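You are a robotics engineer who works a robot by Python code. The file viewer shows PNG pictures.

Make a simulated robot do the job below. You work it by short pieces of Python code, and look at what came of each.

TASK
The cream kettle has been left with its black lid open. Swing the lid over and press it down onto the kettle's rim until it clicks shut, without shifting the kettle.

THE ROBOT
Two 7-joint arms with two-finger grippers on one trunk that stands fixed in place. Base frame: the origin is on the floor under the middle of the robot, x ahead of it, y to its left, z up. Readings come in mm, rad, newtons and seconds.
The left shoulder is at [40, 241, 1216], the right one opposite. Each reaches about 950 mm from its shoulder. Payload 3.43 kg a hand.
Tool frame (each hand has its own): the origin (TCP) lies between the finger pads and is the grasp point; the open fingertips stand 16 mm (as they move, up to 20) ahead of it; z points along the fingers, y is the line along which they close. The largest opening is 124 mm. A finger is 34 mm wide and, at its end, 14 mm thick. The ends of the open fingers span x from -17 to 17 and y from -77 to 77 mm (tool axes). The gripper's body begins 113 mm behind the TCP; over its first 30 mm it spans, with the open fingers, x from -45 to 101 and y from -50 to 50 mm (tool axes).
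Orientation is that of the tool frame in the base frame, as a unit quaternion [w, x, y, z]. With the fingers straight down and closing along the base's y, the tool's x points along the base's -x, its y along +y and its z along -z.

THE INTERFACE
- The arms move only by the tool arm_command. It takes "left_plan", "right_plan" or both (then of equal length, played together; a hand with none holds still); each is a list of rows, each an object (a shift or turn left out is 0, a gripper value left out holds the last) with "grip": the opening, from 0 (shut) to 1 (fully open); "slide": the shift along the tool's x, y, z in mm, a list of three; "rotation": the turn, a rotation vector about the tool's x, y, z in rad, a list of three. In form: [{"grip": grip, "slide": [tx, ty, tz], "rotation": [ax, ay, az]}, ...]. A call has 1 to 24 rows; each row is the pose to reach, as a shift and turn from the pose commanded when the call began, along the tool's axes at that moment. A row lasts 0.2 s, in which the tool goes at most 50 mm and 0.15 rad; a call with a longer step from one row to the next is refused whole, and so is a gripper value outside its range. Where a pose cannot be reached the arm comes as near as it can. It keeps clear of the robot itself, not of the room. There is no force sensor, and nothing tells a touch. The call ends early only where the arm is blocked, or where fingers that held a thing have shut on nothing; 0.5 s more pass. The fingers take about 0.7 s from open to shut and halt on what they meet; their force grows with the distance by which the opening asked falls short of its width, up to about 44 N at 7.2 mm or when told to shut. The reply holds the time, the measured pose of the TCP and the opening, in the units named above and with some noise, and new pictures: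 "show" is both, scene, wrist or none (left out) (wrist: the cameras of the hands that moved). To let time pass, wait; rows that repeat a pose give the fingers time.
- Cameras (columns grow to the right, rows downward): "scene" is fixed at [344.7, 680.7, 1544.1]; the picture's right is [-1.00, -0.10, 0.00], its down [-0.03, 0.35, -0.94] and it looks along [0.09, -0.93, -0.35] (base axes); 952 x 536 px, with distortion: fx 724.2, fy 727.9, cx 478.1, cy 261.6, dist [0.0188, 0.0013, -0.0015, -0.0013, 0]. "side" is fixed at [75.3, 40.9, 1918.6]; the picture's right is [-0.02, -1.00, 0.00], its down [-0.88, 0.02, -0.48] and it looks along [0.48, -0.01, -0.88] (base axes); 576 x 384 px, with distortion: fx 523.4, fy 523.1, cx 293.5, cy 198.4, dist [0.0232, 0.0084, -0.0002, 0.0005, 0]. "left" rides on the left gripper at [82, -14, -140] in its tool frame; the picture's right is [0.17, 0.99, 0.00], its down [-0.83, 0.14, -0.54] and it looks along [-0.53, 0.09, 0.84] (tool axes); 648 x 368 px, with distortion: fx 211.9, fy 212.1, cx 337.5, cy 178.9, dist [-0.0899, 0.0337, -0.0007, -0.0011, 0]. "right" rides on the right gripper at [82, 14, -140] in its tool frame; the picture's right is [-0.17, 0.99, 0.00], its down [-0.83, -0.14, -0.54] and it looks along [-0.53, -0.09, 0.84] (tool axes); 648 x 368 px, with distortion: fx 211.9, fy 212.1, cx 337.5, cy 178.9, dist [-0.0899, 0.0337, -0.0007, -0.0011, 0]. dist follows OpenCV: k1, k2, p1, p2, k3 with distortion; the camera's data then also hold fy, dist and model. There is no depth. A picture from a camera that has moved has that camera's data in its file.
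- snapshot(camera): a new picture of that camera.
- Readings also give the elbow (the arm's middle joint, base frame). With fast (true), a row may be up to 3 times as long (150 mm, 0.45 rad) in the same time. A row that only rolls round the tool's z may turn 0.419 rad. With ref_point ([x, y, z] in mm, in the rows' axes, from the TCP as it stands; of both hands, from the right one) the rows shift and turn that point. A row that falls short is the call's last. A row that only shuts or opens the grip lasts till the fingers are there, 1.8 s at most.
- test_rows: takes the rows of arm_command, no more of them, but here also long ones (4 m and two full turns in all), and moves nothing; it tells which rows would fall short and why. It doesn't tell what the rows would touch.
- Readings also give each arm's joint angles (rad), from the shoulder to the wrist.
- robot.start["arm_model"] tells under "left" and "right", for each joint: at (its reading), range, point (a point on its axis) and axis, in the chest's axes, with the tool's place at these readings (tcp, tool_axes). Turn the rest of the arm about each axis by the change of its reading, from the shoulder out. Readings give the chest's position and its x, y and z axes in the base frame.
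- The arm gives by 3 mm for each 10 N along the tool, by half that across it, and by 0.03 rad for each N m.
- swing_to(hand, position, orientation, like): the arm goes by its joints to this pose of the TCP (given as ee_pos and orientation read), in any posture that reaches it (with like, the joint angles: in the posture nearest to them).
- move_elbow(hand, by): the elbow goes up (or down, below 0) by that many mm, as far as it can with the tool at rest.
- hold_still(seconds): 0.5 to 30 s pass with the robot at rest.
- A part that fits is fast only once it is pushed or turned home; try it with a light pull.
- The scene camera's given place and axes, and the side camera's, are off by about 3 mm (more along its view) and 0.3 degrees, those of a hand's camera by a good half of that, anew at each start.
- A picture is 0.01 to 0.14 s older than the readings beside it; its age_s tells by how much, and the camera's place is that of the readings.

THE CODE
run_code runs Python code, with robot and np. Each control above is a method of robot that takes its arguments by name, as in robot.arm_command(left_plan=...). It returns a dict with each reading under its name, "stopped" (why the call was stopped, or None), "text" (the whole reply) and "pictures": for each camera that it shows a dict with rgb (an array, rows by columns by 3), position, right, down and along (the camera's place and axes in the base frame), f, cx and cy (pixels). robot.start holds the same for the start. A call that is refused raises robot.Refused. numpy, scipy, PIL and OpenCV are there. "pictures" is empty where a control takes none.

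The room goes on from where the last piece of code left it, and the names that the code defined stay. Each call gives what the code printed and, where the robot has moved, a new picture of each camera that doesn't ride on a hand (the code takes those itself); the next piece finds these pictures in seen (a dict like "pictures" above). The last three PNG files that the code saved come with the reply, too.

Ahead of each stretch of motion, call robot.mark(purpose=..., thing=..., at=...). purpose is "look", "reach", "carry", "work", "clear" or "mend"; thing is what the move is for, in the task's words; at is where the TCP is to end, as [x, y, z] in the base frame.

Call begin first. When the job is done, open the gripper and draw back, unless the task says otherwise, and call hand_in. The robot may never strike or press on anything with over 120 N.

Request:
begin()

```text
The code runs in /workdir/runs/start0.
t: 0.0
left_ee_pos: [289.4, 178.3, 1301.3]
left_orientation: [0.0, -0.042, 0.999, -0.001]
left_grip_width: 124.0
left_joint angles: [2.271, 0.784, -1.297, 2.044, -1.728, 2.532, -2.56]
left_elbow: [247.8, 478.0, 1402.8]
right_ee_pos: [326.6, -93.8, 1390.7]
right_orientation: [0.0, -0.041, 0.999, -0.001]
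right_grip_width: 124.2
right_joint angles: [2.576, 0.478, -1.618, 1.611, -1.581, 2.459, -2.894]
right_elbow: [222.3, -382.2, 1502.4]
chest position: [-0.2, -0.5, 1214.9]
chest axes: [[1.0, 0.0, 0.0], [0.0, 1.0, 0.0], [0.0, 0.0, 1.0]]
at 0 s; pictures: scene, side
```

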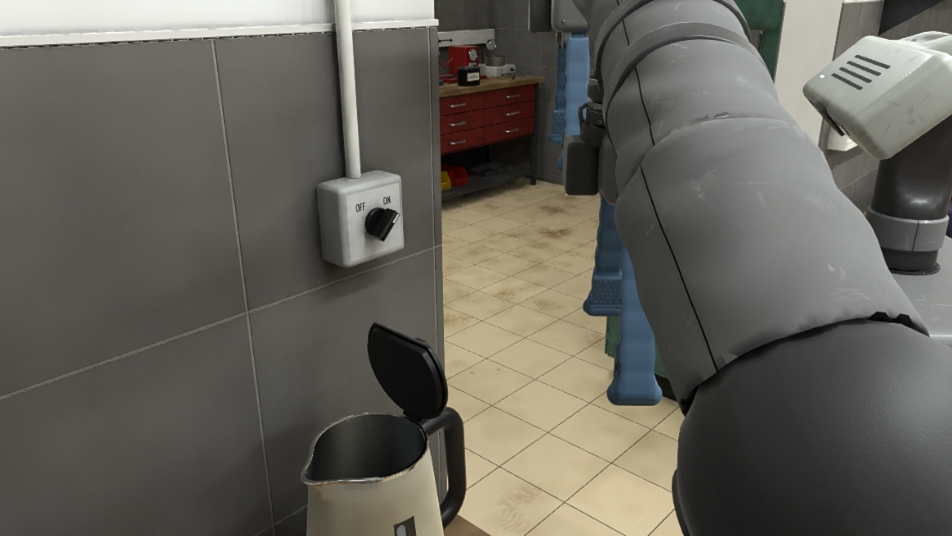

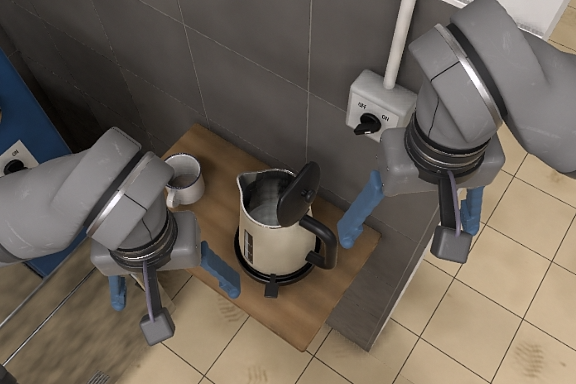

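```python
from PIL import Image
import cv2
print(robot.start.keys())
print(robot.start['arm_model'])
P={}
for c in ['scene','side','left','right']:
    r=robot.snapshot(camera=c)
    P[c]=r['pictures'][c]
    print(c,{k:v for k,v in P[c].items() if k!='rgb'})
    Image.fromarray(P[c]['rgb']).save(f'{c}0.png')
def crop(p,box,s,name):
    im=Image.fromarray(p['rgb']).crop(box)
    im=im.resize((im.width*s,im.height*s),Image.BICUBIC); im.save(name)
crop(P['scene'],(280,300,500,536),4,'c1.png')
crop(P['side'],(210,140,370,320),6,'c2.png')
Image.fromarray(np.vstack([P['left']['rgb'],P['right']['rgb']])).resize((972,1104)).save('c3.png')
```

```text
dict_keys(['stopped', 'text', 't', 'left_ee_pos', 'left_orientation', 'left_grip_width', 'left_joint angles', 'left_elbow', 'right_ee_pos', 'right_orientation', 'right_grip_width', 'right_joint angles', 'right_elbow', 'chest position', 'chest axes', 'pictures', 'arm_model'])
{'left': {'at': [2.27102, 0.78348, -1.29661, 2.04343, -1.7277, 2.53177, -2.5597], 'range': [[-1.15192, 2.96706], [-0.40143, 2.56563], [-2.56563, 2.56563], [0.03491, 2.51327], [-2.86234, 2.86234], [-2.86234, 2.86234], [-3.00197, 3.00197]], 'point': [[40.0, 168.4, 0.0], [40.0, 241.3, 0.0], [99.5, 318.8, 50.2], [249.2, 478.4, 187.3], [275.6, 389.5, 248.2], [289.3, 179.4, 331.1], [289.3, 179.3, 276.1]], 'axis': [[0.0, -1.0, 0.0], [-0.6443, 0.0, 0.7648], [-0.5418, -0.7058, -0.4565], [0.7664, -0.1919, -0.613], [-0.0605, 0.9285, -0.3663], [0.413, 0.7622, 0.4985], [0.0005, 0.002, 1.0]], 'slides': [False, False, False, False, False, False, False], 'tcp': [289.2, 178.9, 86.1], 'tool_axes': [[-0.9964, -0.085, 0.0006], [-0.085, 0.9964, -0.002], [-0.0005, -0.002, -1.0]]}, 'right': {'at': [2.57611, 0.47805, -1.6174, 1.61146, -1.58057, 2.45952, -2.89393], 'range': [[-1.15192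, 2.96706], [-0.40143, 2.56563], [-2.56563, 2.56563], [0.03491, 2.51327], [-2.86234, 2.86234], [-2.86234, 2.86234], [-3.00197, 3.00197]], 'point': [[40.0, -168.3, 0.0], [40.0, -241.2, 0.0], [92.3, -291.8, 82.4], [223.2, -382.1, 285.9], [266.7, -299.0, 345.2], [326.9, -94.2, 420.4], [326.9, -94.2, 365.4]], 'axis': [[0.0, -1.0, 0.0], [0.8443, 0.0, -0.5358], [0.4758, -0.4601, 0.7496], [-0.8319, 0.0414, 0.5534], [0.2661, 0.9049, 0.3323], [-0.2816, 0.8191, -0.4998], [0.0, 0.0005, -1.0]], 'slides': [False, False, False, False, False, False, False], 'tcp': [326.9, -94.1, 175.3], 'tool_axes': [[-0.9965, -0.0835, 0.0], [-0.0835, 0.9965, 0.0005], [0.0, 0.0005, -1.0]]}}
scene {'position': array([ 344.7,  680.7, 1544.1]), 'right': array([-0.9952, -0.0975,  0.    ]), 'down': array([-0.0342,  0.3488, -0.9366]), 'along': array([ 0.0913, -0.9321, -0.3505]), 'f': 724.2, 'cx': 478.1, 'cy': 261.6, 'fy': 727.9, 'dist': array([ 0.0188,  0.0013, -0.0015, -0.0013,  0.    ]), 'model': 'radial', 'age_s': 0.019}
side {'position': array([  75.3,   40.9, 1918.6]), 'right': array([-0.0207, -0.9998,  0.    ]), 'down': array([-0.877 ,  0.0182, -0.4801]), 'along': array([ 0.48  , -0.0099, -0.8772]), 'f': 523.4, 'cx': 293.5, 'cy': 198.4, 'fy': 523.1, 'dist': array([ 0.0232,  0.0084, -0.0002,  0.0005,  0.    ]), 'model': 'radial', 'age_s': 0.03}
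left {'position': array([ 209.5,  158.3, 1441.3]), 'right': array([-0.2493,  0.9684, -0.0016]), 'down': array([0.8159, 0.2109, 0.5383]), 'along': array([ 0.5218,  0.1329, -0.8427]), 'f': 211.9, 'cx': 337.5, 'cy': 178.9, 'fy': 212.1, 'dist': array([-0.0899,  0.0337, -0.0007, -0.0011,  0.    ]), 'model': 'radial', 'age_s': 0.034}
right {'position': array([ 243.9,  -86.8, 1530.7]), 'right': array([8.300e-02, 9.966e-01, 2.000e-04]), 'down': array([ 0.8391, -0.07  ,  0.5395]), 'along': array([ 0.5377, -0.0446, -0.842 ]), 'f': 211.9, 'cx': 337.5, 'cy': 178.9, 'fy': 212.1, 'dist': array([-0.0899,  0.0337, -0.0007, -0.0011,  0.    ]), 'model': 'radial', 'age_s': 0.045}
at 0 s; pictures: c1.png, c2.png, c3.png
```

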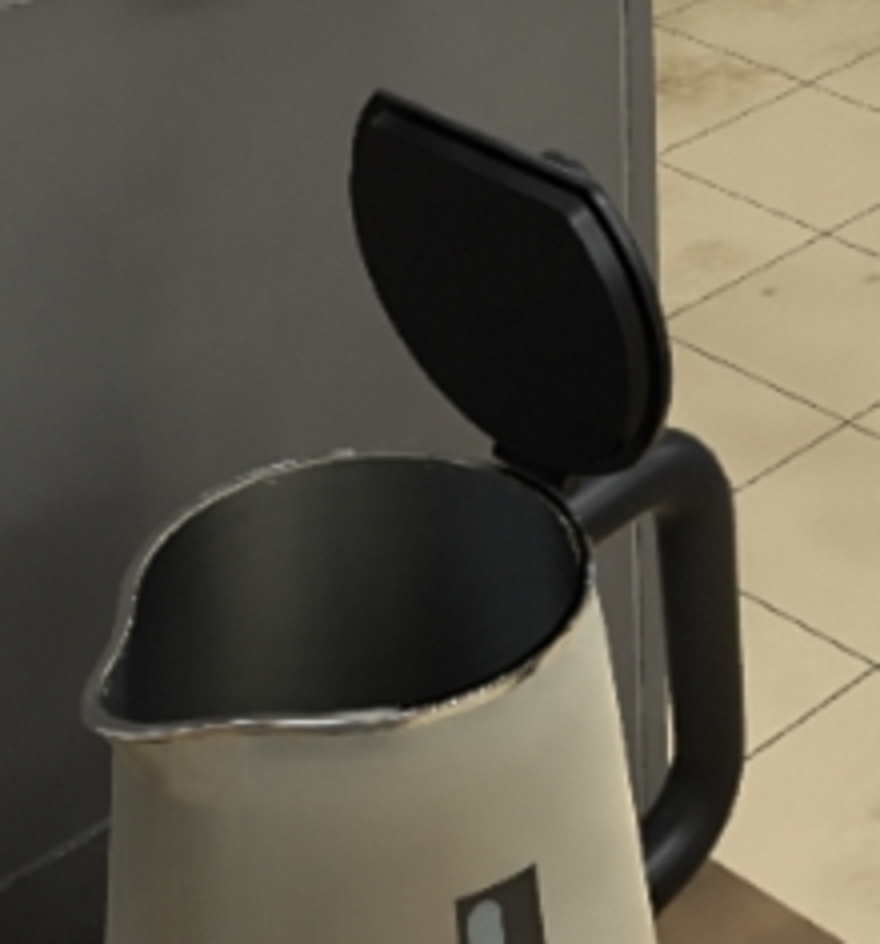

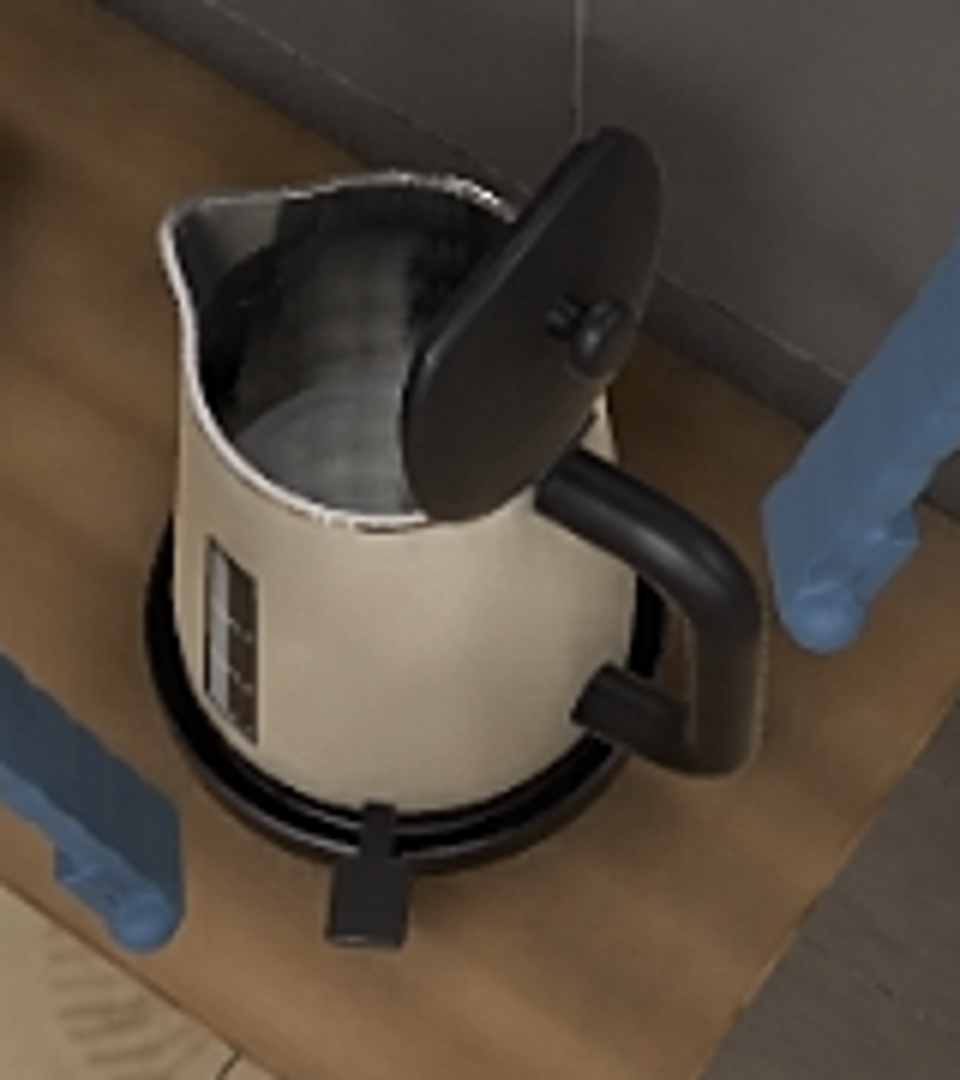

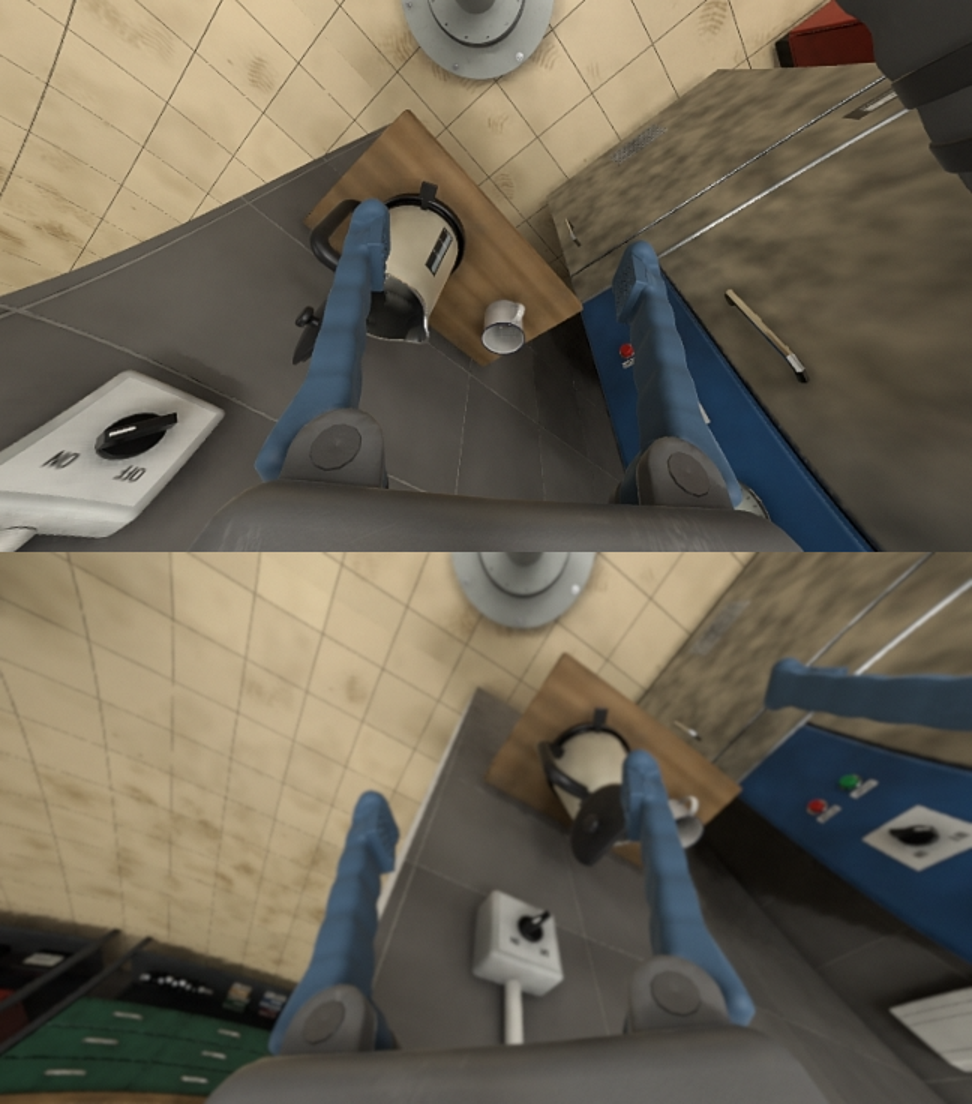

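```python
def K(p): return np.array([[p['f'],0,p['cx']],[0,p['fy'],p['cy']],[0,0,1]])
def Rm(p):
    R=np.array([p['right'],p['down'],p['along']],float)
    u,s,vt=np.linalg.svd(R); return u@vt
def ray(p,uv):
    x=cv2.undistortPoints(np.array([[uv]],float),K(p),np.array(p['dist'],float))[0,0]
    d=Rm(p).T@np.array([x[0],x[1],1]); return np.array(p['position'],float),d/np.linalg.norm(d)
def proj(p,X):
    X=np.atleast_2d(np.array(X,float)); Xc=(X-p['position'])@Rm(p).T
    return cv2.projectPoints(Xc,np.zeros(3),np.zeros(3),K(p),np.array(p['dist'],float))[0][:,0]
def tri(obs):
    A=np.zeros((3,3));b=np.zeros(3)
    for p,uv in obs:
        o,d=ray(p,uv);M=np.eye(3)-np.outer(d,d);A+=M;b+=M@o
    X=np.linalg.solve(A,b)
    return X.round(1),[ (proj(p,X)[0]-uv).round(1) for p,uv in obs]
def onz(p,uv,z):
    o,d=ray(p,uv);return o+d*(z-o[2])/d[2]
sc=lambda u,v:(280+(u+.5)/4-.5,300+(v+.5)/4-.5)
sd=lambda u,v:(210+(u+.5)/6-.5,140+(v+.5)/6-.5)
S,D,L,Rr=P['scene'],P['side'],P['left'],P['right']
print('spout',tri([(S,sc(88,722)),(D,sd(168,218)),(L,(428/1.5,341/1.5))]))
print('lid wall corner',tri([(S,sc(378,92)),(D,sd(605,132))]))
print('lid near corner',tri([(S,sc(590,185)),(D,sd(422,360))]))
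print('switch knob',tri([(S,(385,223)),(D,(367,124)),(L,(135/1.5,432/1.5)),(Rr,(533/1.5,(925-552)/1.5))]))
print('handle top',tri([(S,sc(690,460)),(D,sd(720,585))]))
crop(L,(170,100,330,260),6,'c1.png')
crop(Rr,(300,60,490,310),4,'c2.png')
crop(D,(300,0,480,200),5,'c3.png')
```

```text
spout (array([ 564.9,  131.2, 1111.9]), [array([0.6, 0.7]), array([0.1, 0. ]), array([-0.1,  0.4])])
lid wall corner (array([ 522. ,    4.9, 1219. ]), [array([-1.4, -0.9]), array([-0. ,  1.1])])
lid near corner (array([ 456.3,   53.7, 1219. ]), [array([-0.1, -0.1]), array([-0. ,  0.1])])
switch knob (array([ 527.4,  -77.8, 1303.3]), [array([-3.7, -2.3]), array([2.1, 3.1]), array([ 0.3, -0.8]), array([1.9, 0.2])])
handle top (array([ 446.8,  -28.7, 1091.7]), [array([-2.4, -1.3]), array([-0.2,  1.8])])
at 0 s; pictures: c1.png, c2.png, c3.png
```

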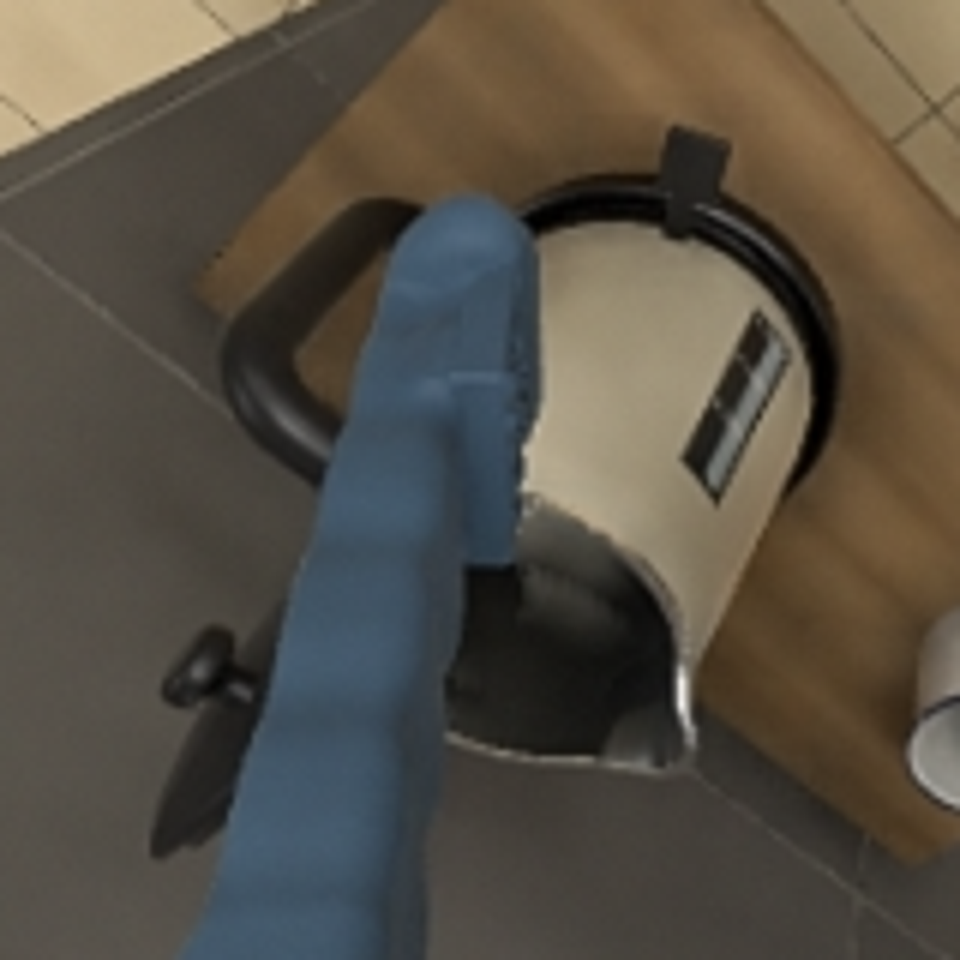

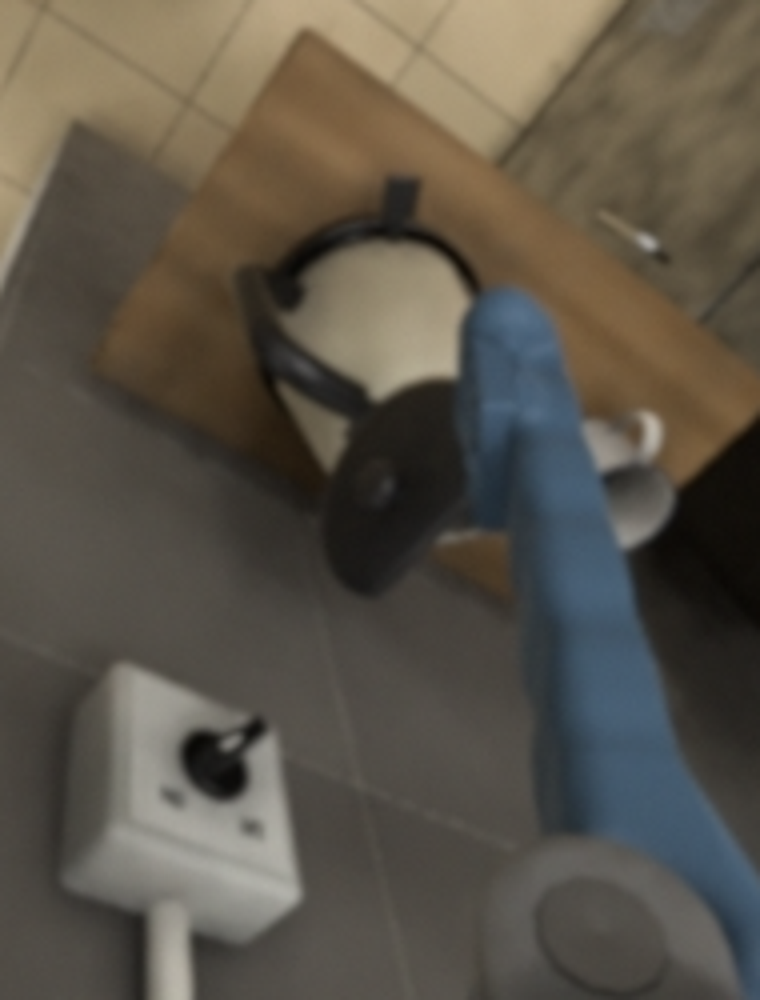

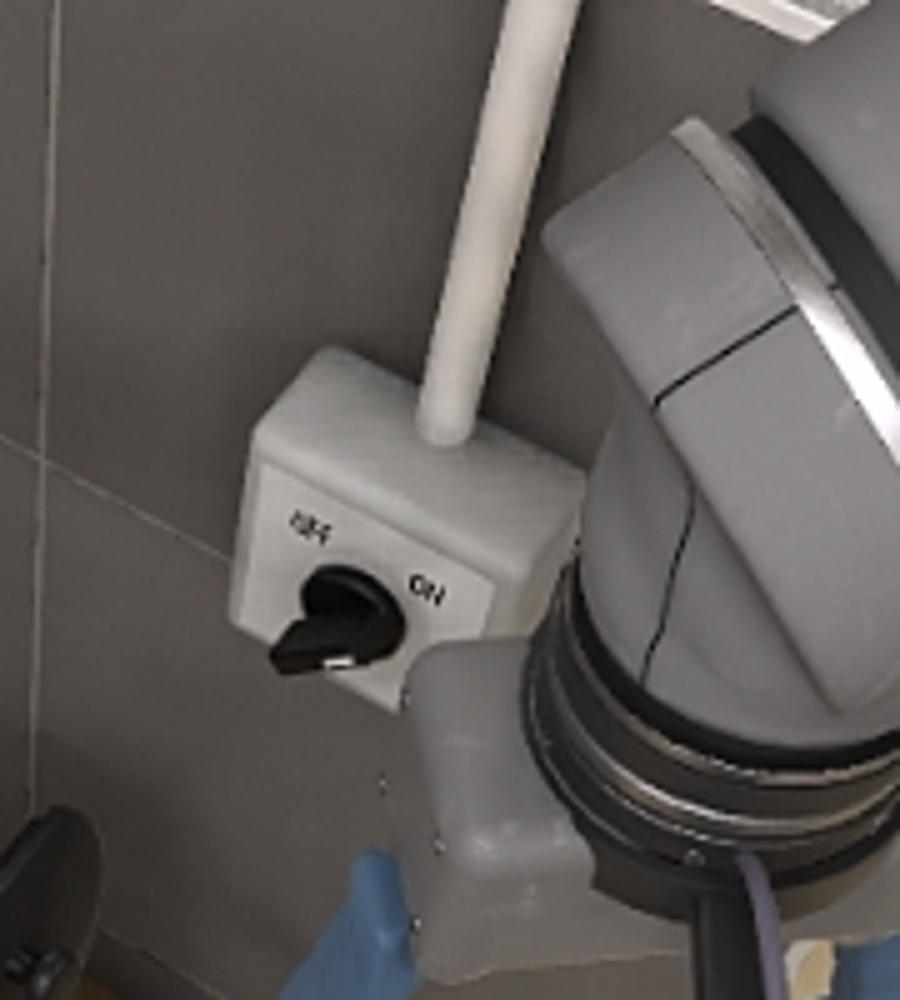

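```python
lf=lambda u,v:(170+(u+.5)/6-.5,100+(v+.5)/6-.5)
rt=lambda u,v:(300+(u+.5)/4-.5,60+(v+.5)/4-.5)
s2=lambda u,v:(300+(u+.5)/5-.5,0+(v+.5)/5-.5)
rimS=[sc(*a) for a in [(150,545),(205,500),(280,466),(350,456),(420,457),(480,465),(590,575),(575,625),(530,672),(470,700),(400,718)]]
rimD=[sd(*a) for a in [(192,385),(215,440),(260,485),(320,515),(380,525),(420,520),(500,205),(460,185),(400,177),(340,185)]]
from scipy.optimize import least_squares
def res(q):
    r=[]
    for p,l in[(S,rimS),(D,rimD)]:
        for uv in l:
            X=onz(p,uv,q[2]); r.append(np.hypot(*(X[:2]-q[:2]))-q[3])
    return r
f=least_squares(res,[510,60,1112,60]);print(f.x,np.round(f.fun,1))
print('knob',tri([(D,sd(600,335)),(L,lf(197,668)),(Rr,rt(375,482))]))
print('knob stem foot',tri([(D,sd(558,320)),(L,lf(248,692))]))
print('handle root',tri([(S,sc(575,520)),(D,sd(555,478))]))
# wall
print('tile cross',tri([(S,(247.5,313)),(D,s2(42,460))]))
print('shelf corners',tri([(D,(380,236)),(L,lf(190,290)),(Rr,rt(95,368))]))
print('shelf corners',tri([(D,(305,351)),(L,(408/1.5,110/1.5)),(Rr,rt(305,28))]))
print('shelf corners',tri([(D,(195,123)),(L,lf(918,865))]))
print('box top front left',tri([(S,(338,192)),(D,s2(255,435)),(Rr,rt(300,893))]))
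print('box bottom front left',tri([(S,(343,266)),(D,s2(232,620))]))
print('box top back left',tri([(S,(319,184)),(D,s2(332,347)),(Rr,rt(240,943))]))
print('box top front right',tri([(S,(400,176)),(D,s2(520,580)),(Rr,rt(118,830))]))
print('switch tip',tri([(S,(385,241)),(D,s2(272,660))]))
print('kettle tab',tri([(D,sd(367,942)),(L,lf(700,133)),(Rr,rt(402,178))]))
```

```text
[ 519.8980635    64.0525539  1108.07884859   59.32277047] [-2.8 -1.9  0.6 -0.1 -0.   1.8  2.6  3.   3.   1.1 -0.6  0.5 -0.3 -1.6
 -2.3 -2.8 -3.8  0.1  1.4  1.2  0.8]
knob (array([ 475.9,    4.3, 1191.6]), [array([1.7, 1.2]), array([ 0.9, -0.7]), array([1.1, 1.5])])
knob stem foot (array([ 480.8,   17.7, 1194.1]), [array([0.3, 0.3]), array([0.2, 0.3])])
handle root (array([ 473.9,   18.4, 1102.6]), [array([-4.5, -2.6]), array([-0.4,  3.2])])
tile cross (array([ 659. ,    4.1, 1224. ]), [array([-1.8, -1.3]), array([0.1, 1.4])])
shelf corners (array([ 533.9, -154.1,  908.8]), [array([ 1.2, -0.2]), array([ 0.1, -0.4]), array([0.8, 0.1])])
shelf corners (array([301.7,  15.5, 881.3]), [array([-0.8,  1.2]), array([-0.6, -0.1]), array([-0.1,  0.8])])
shelf corners (array([847.5, 262.7, 895.9]), [array([0.1, 0. ]), array([0., 0.])])
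box top front left (array([ 567.9,  -52.2, 1341.9]), [array([-1.1, -0. ]), array([1.4, 1.2]), array([1.1, 0.6])])
box bottom front left (array([ 567. ,  -51.1, 1258.6]), [array([-0.4, -0.3]), array([0. , 0.3])])
box top back left (array([ 596.9,  -76.7, 1344.8]), [array([-1.9, -1.1]), array([1.7, 1.6]), array([ 1.3, -0.1])])
box top front right (array([ 514. , -120. , 1344.4]), [array([-0.8, -0.3]), array([1.1, 0.8]), array([1. , 0.1])])
switch tip (array([ 523.4,  -57. , 1289.9]), [array([-3.7, -2.7]), array([-0. ,  3.4])])
kettle tab (array([395.8,  76.5, 932.8]), [array([1.1, 0.9]), array([0.4, 0.5]), array([0.4, 0.3])])
at 0 s; pictures: none, as the robot has not moved
```

```python
def avg(c,n=6):
    a=[robot.snapshot(camera=c)['pictures'][c] for _ in range(n)]
    p=dict(a[-1]);p['rgb']=np.mean([x['rgb'] for x in a],0);return p
def gcrop(p,box,s,name,g=0.55,pts=None):
    a=(255*(np.array(p['rgb'],float)/255)**g).astype(np.uint8)
    im=Image.fromarray(a).crop(box);im=np.array(im.resize((im.width*s,im.height*s),Image.BICUBIC))
    if pts is not None:
        for uv in proj(p,pts):
            cv2.circle(im,(int((uv[0]-box[0]+.5)*s),int((uv[1]-box[1]+.5)*s)),2,(255,0,0),-1)
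    if name: Image.fromarray(im).save(name)
    return im
S0,D0,L0,R0=avg('scene'),avg('side'),avg('left'),avg('right')
gcrop(S0,(350,310,480,450),7,'c1.png')
gcrop(D0,(260,150,345,250),10,'c2.png')
gcrop(S0,(570,190,690,420),4,'c3.png',0.8)
```

```text
at 0 s; pictures: c1.png, c2.png, c3.png
```

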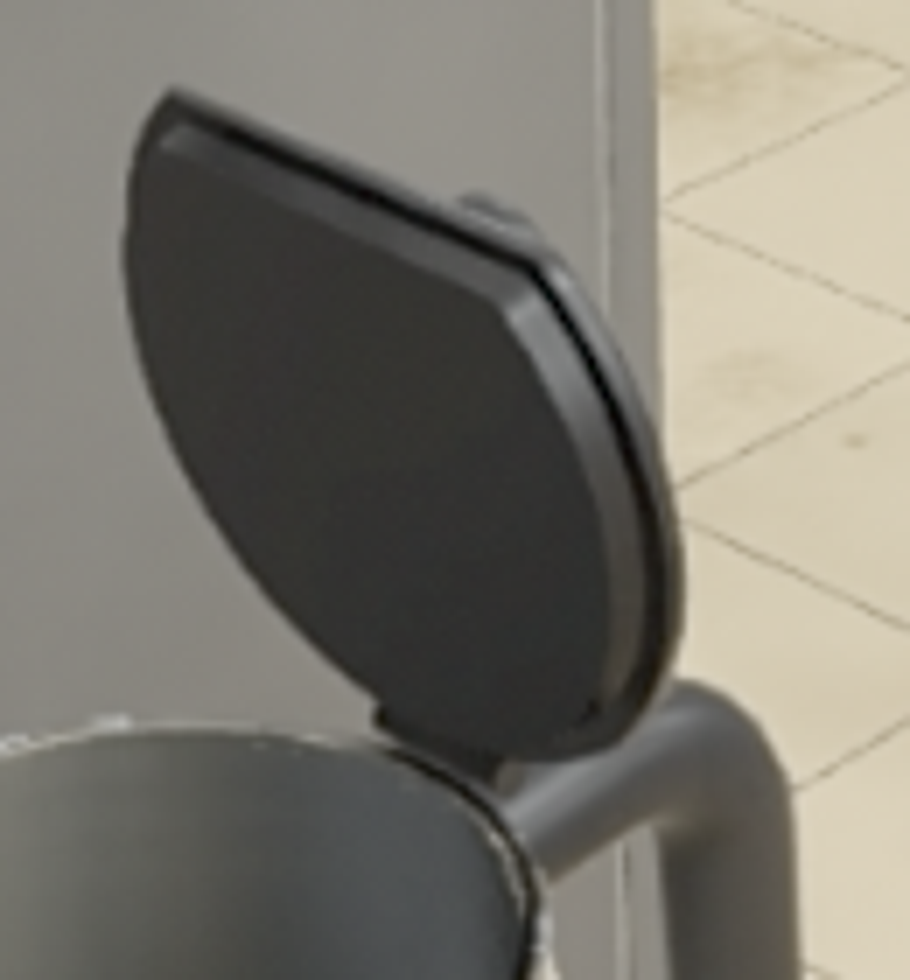

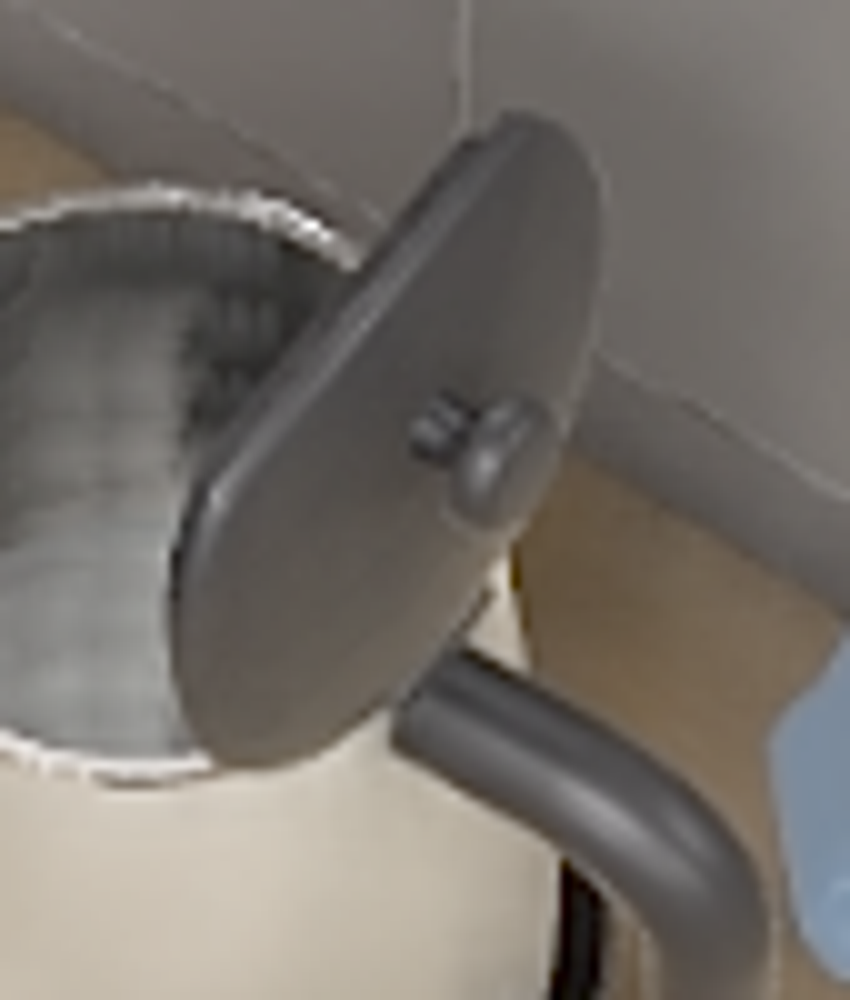

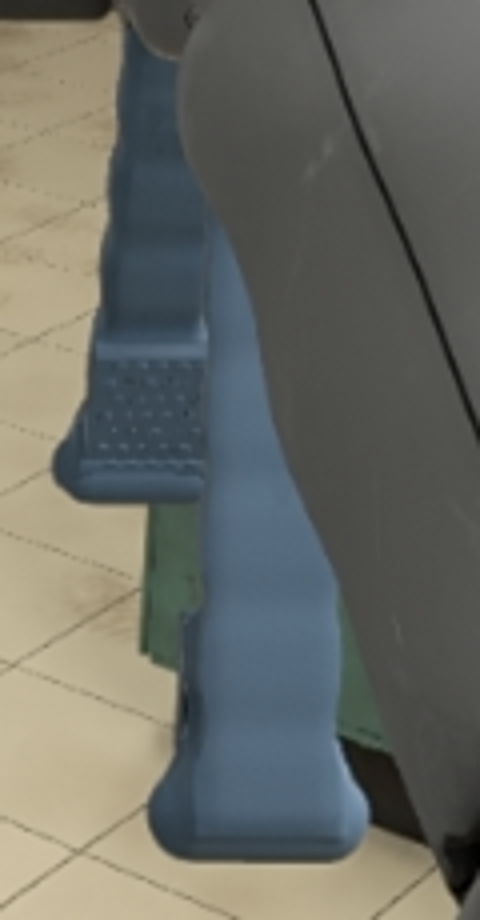

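```python
from scipy.spatial.transform import Rotation as Rot
def q2R(q): return Rot.from_quat([q[1],q[2],q[3],q[0]]).as_matrix()
s7=lambda u,v:(350+(u+.5)/7-.5,310+(v+.5)/7-.5)
d10=lambda u,v:(260+(u+.5)/10-.5,150+(v+.5)/10-.5)
u=np.array([.596,.803,0]);u/=np.linalg.norm(u);w=np.array([-u[1],u[0],0]);ez=np.array([0,0,1.])
C=np.array([518.5,66,1111.])
def onplane(p,uv,X0,n):
    o,d=ray(p,uv);return o+d*((X0-o)@n)/(d@n)
def kf(X): X=np.array(X)-C;return np.array([X@u,X@w,X[2]]).round(1)
print('hinge',kf(onplane(S,s7(448,742),C,w)))
print('lid top mid',kf(onplane(S,s7(352,172),C,w)),kf(onplane(D,d10(360,300),C,w)))
print('knob head',kf(onplane(D,d10(503,463),C,w)),kf(onplane(L,lf(198,668),C,w)),kf(onplane(Rr,rt(375,482),C,w)))
print('knob foot',kf(onplane(D,d10(432,428),C,w)),kf(onplane(L,lf(248,692),C,w)))
print('knob upper edge',kf(onplane(S,s7(497,203),C,w)))
def model(th,H,rk=76,hk=19):
    a=np.cos(th)*u+np.sin(th)*ez;n=-np.sin(th)*u+np.cos(th)*ez
    t=np.linspace(0,2*np.pi,60)
    pts=[C+60*(np.cos(x)*u+np.sin(x)*w) for x in t]
    pts+=[H+a*min(61+60*np.cos(x),105)+60*np.sin(x)*w for x in t]
    pts+=[H+a*(rk+11*np.cos(x))+11*np.sin(x)*w+n*hk for x in t[::4]]
    pts+=[H+w*k for k in(-15,0,15)]
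    return np.array(pts)
H=C-61*u+3*ez
M=model(np.radians(82.5),H)
def tips(pos,q,g):
    R=q2R(q);return np.array([np.array(pos)+R@np.array([x,s*(g/2+7),z]) for s in(-1,1) for x,z in[(-17,9),(17,9),(-10,16),(10,16)]])
st=robot.start
T=np.vstack([tips(st['left_ee_pos'],st['left_orientation'],124),tips(st['right_ee_pos'],st['right_orientation'],124)])
A=np.vstack([M,T])
gcrop(S0,(290,110,680,500),3,'c1.png',pts=A)
gcrop(D0,(200,150,370,310),6,'c2.png',pts=A)
a=gcrop(L0,(170,110,320,260),5,None,pts=M);b=gcrop(R0,(340,90,490,240),5,None,pts=M)
Image.fromarray(np.hstack([a,b])).save('c3.png')
```

```text
hinge [-64.4   0.    2.8]
lid top mid [-49.7   0.  105.5] [-45.9   0.  108.6]
knob head [-73.7  -0.   85.3] [-75.5  -0.   84.4] [-80.5  -0.   83.1]
knob foot [-60.1   0.   82.5] [-61.6   0.   81.6]
knob upper edge [-78.1  -0.   90. ]
at 0 s; pictures: c1.png, c2.png, c3.png
```

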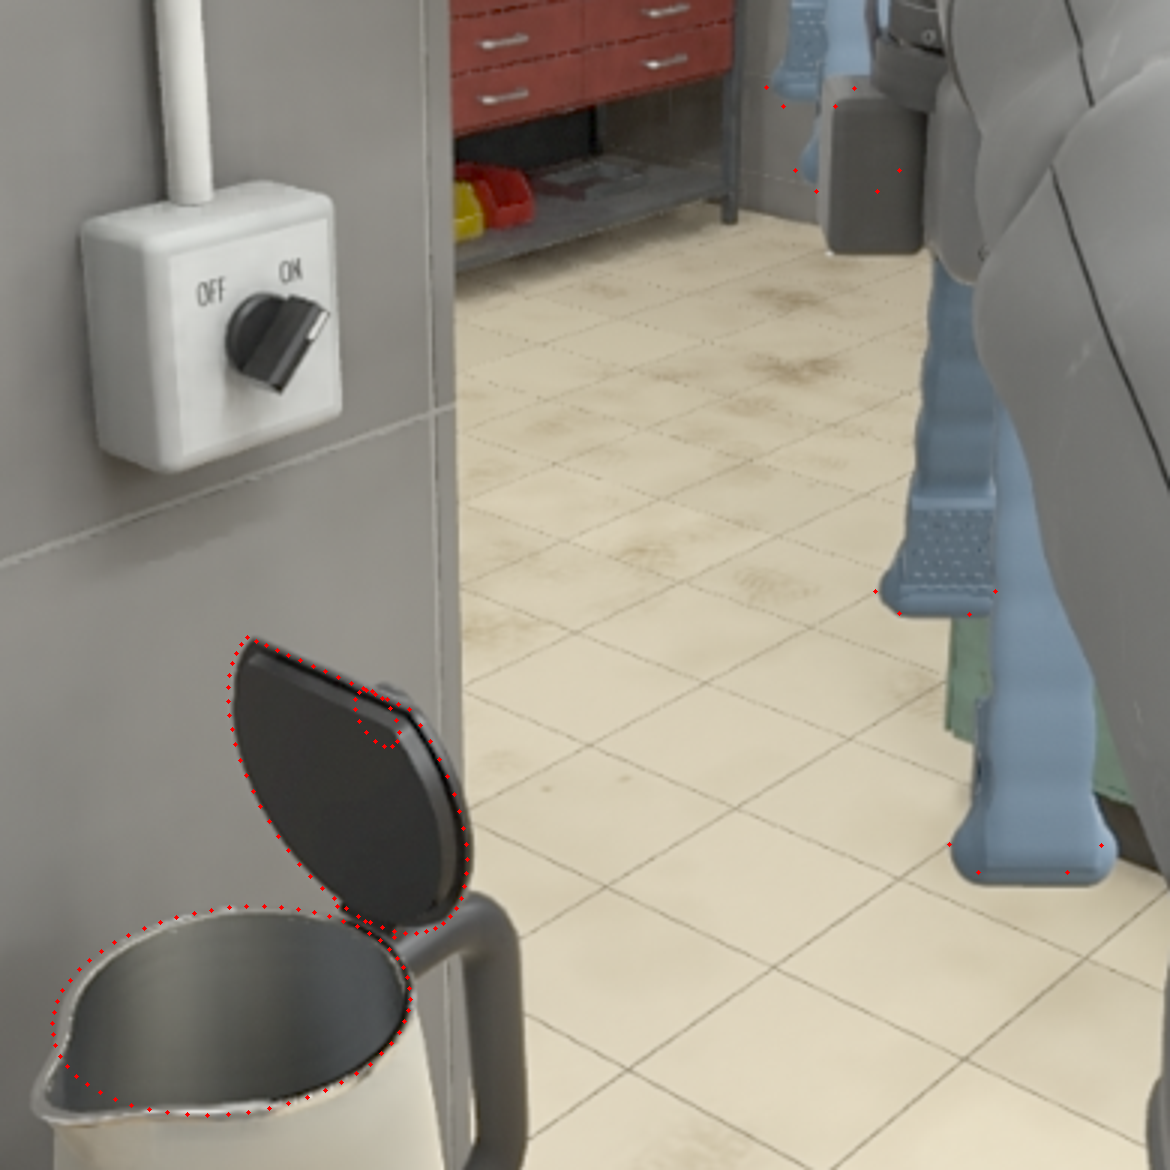

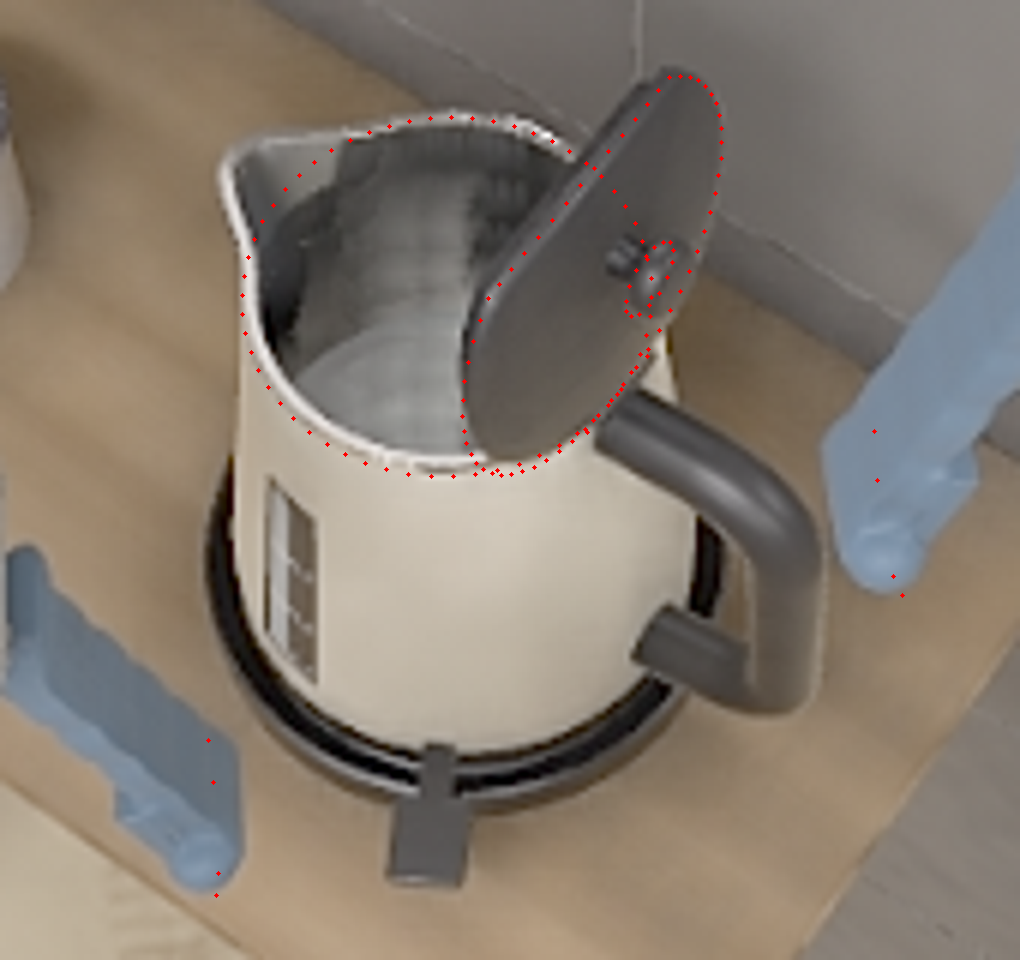

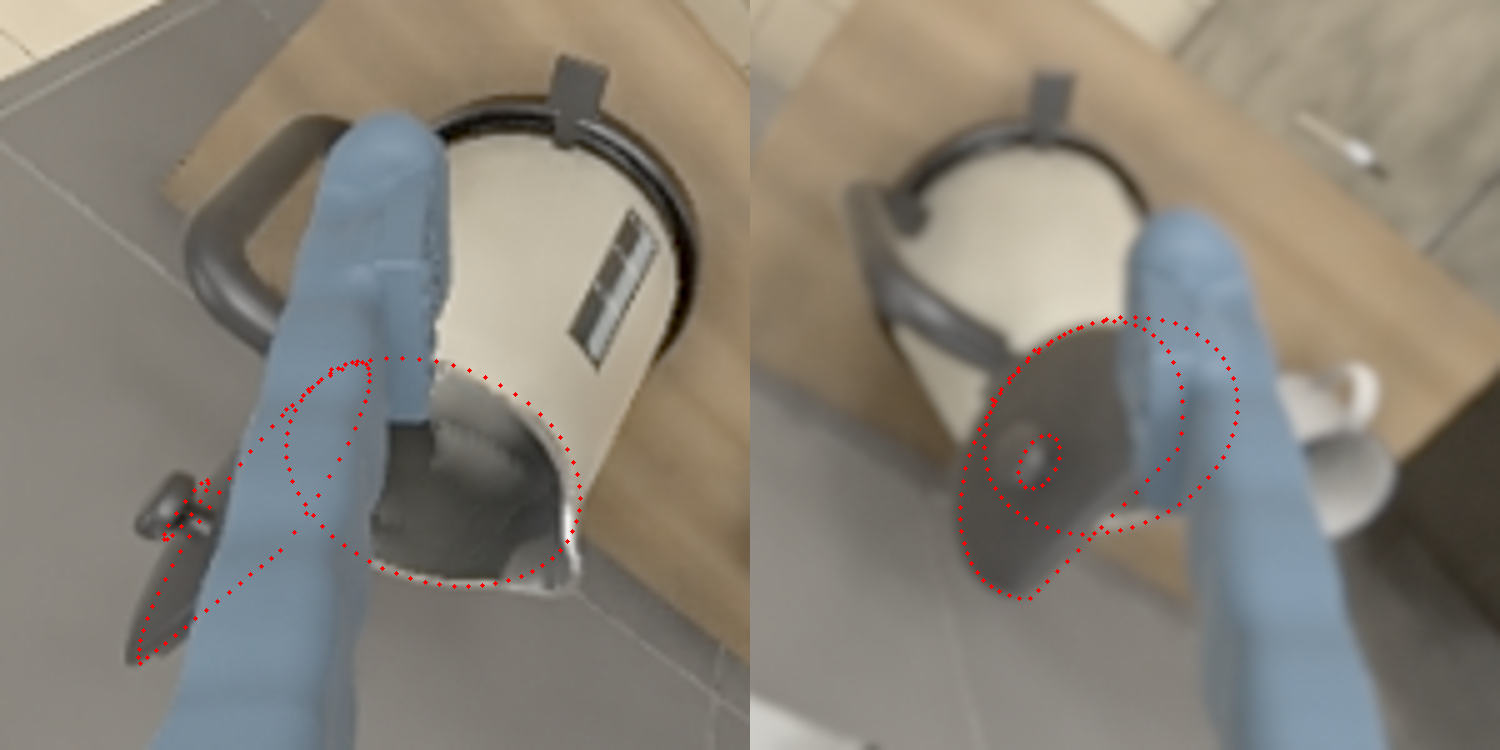

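```python
print('wall end',kf(onz(S,(441,245),1224)),'switch tip',kf([523.4,-57,1290]))
cmd={'p':np.array(st['right_ee_pos'],float),'R':q2R(st['right_orientation'])}
Rw=np.column_stack([w,u,-ez])
def rows(poses,grip):
    out=[]
    for p,R in poses:
        out.append({'grip':grip,'slide':(cmd['R'].T@(p-cmd['p'])).tolist(),'rotation':Rot.from_matrix(cmd['R'].T@R).as_rotvec().tolist()})
    return out
def go(poses,grip=0,show='both'):
    r=robot.arm_command(right_plan=rows(poses,grip),show=show)
    if r['stopped'] is None: cmd['p'],cmd['R']=np.array(poses[-1][0]),poses[-1][1]
    print(r['text']);print('cmd',kf(poses[-1][0]),'meas',kf(r['right_ee_pos']))
    return r
def ss(t): t=np.clip(t,0,1);return t*t*(3-2*t)
def KP(a,b,z): return C+a*u+b*w+z*ez
pre=KP(-110,0,94)
rv=Rot.from_matrix(cmd['R'].T@Rw).as_rotvec();print(rv)
N=11
app=[(cmd['p']+(pre-cmd['p'])*ss(i/N)+w*12*np.sin(np.pi*ss(i/N)),cmd['R']@Rot.from_rotvec(rv*ss(i/N/0.8)).as_matrix()) for i in range(1,N+1)]
print(pre)
print(robot.test_rows(right_plan=rows(app+[(KP(-40,0,95),Rw),(KP(15,0,40),Rw),(KP(0,0,140),Rw)],0))['text'])
```

```text
wall end [-257.3 -147.8  113. ] switch tip [-95.8 -77.2 179. ]
[-1.94095880e-03  6.41599238e-04  7.20536949e-01]
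[ 452.94081948  -22.3288959  1205.        ]
every row is in reach
at 0 s; pictures: scene, side
```

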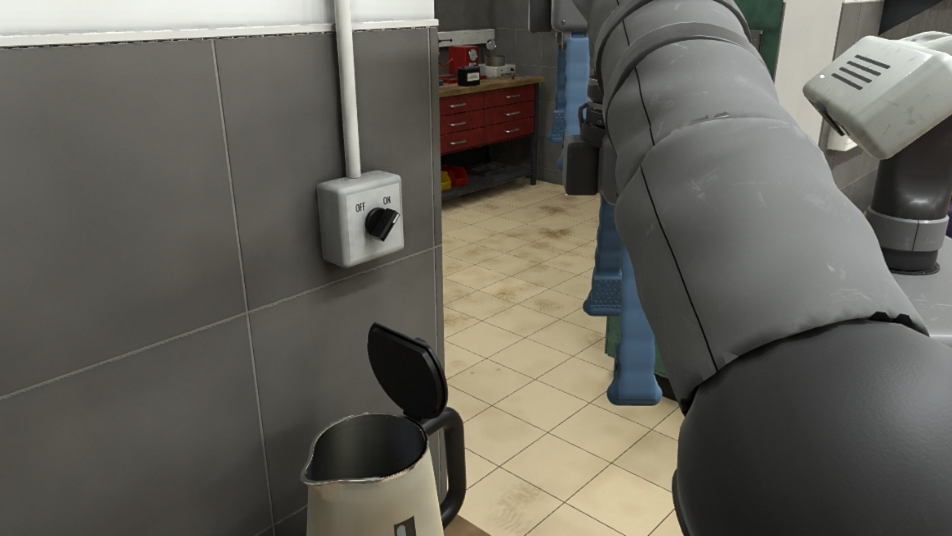

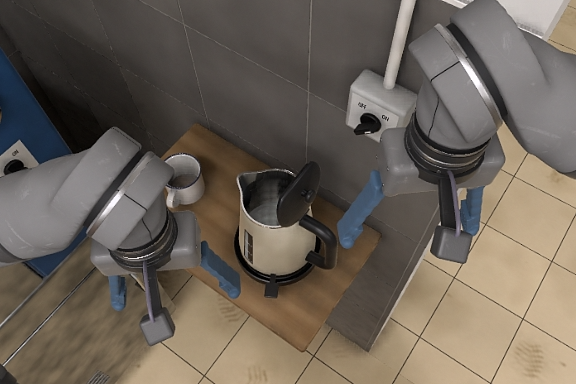

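```python
robot.mark(purpose='reach',thing="the kettle's black lid",at=pre.round(1).tolist())
r=go(app,0)
S1,L1,R1=avg('scene',3),avg('left',3),avg('right',3)
T=tips(r['right_ee_pos'],r['right_orientation'],0)
gcrop(S1,(330,250,520,450),5,'c1.png',pts=T)
gcrop(L1,(120,110,320,270),5,'c2.png',pts=T)
gcrop(R1,(160,40,560,340),3,'c3.png',pts=T)
```

```text
t: 2.7
left_ee_pos: [289.5, 178.3, 1301.3]
left_orientation: [0.0, -0.042, 0.999, -0.001]
left_grip_width: 124.0
left_joint angles: [2.271, 0.784, -1.297, 2.044, -1.728, 2.532, -2.56]
left_elbow: [247.8, 478.0, 1402.8]
right_ee_pos: [453.9, -21.9, 1206.4]
right_orientation: [-0.001, 0.314, 0.949, 0.001]
right_grip_width: 0.1
right_joint angles: [2.15, 0.339, -1.653, 1.637, -1.691, 2.023, -1.878]
right_elbow: [337.4, -333.8, 1407.9]
right joints allow a turn about the tool's z of: [5.236, -1.047]
chest position: [-0.2, -0.5, 1214.9]
chest axes: [[1.0, 0.0, 0.0], [0.0, 1.0, 0.0], [0.0, 0.0, 1.0]]
cmd [-110.    0.   94.] meas [-109.1   -0.5   95.4]
at 3 s; pictures: scene, side, c1.png, c2.png, c3.png
```

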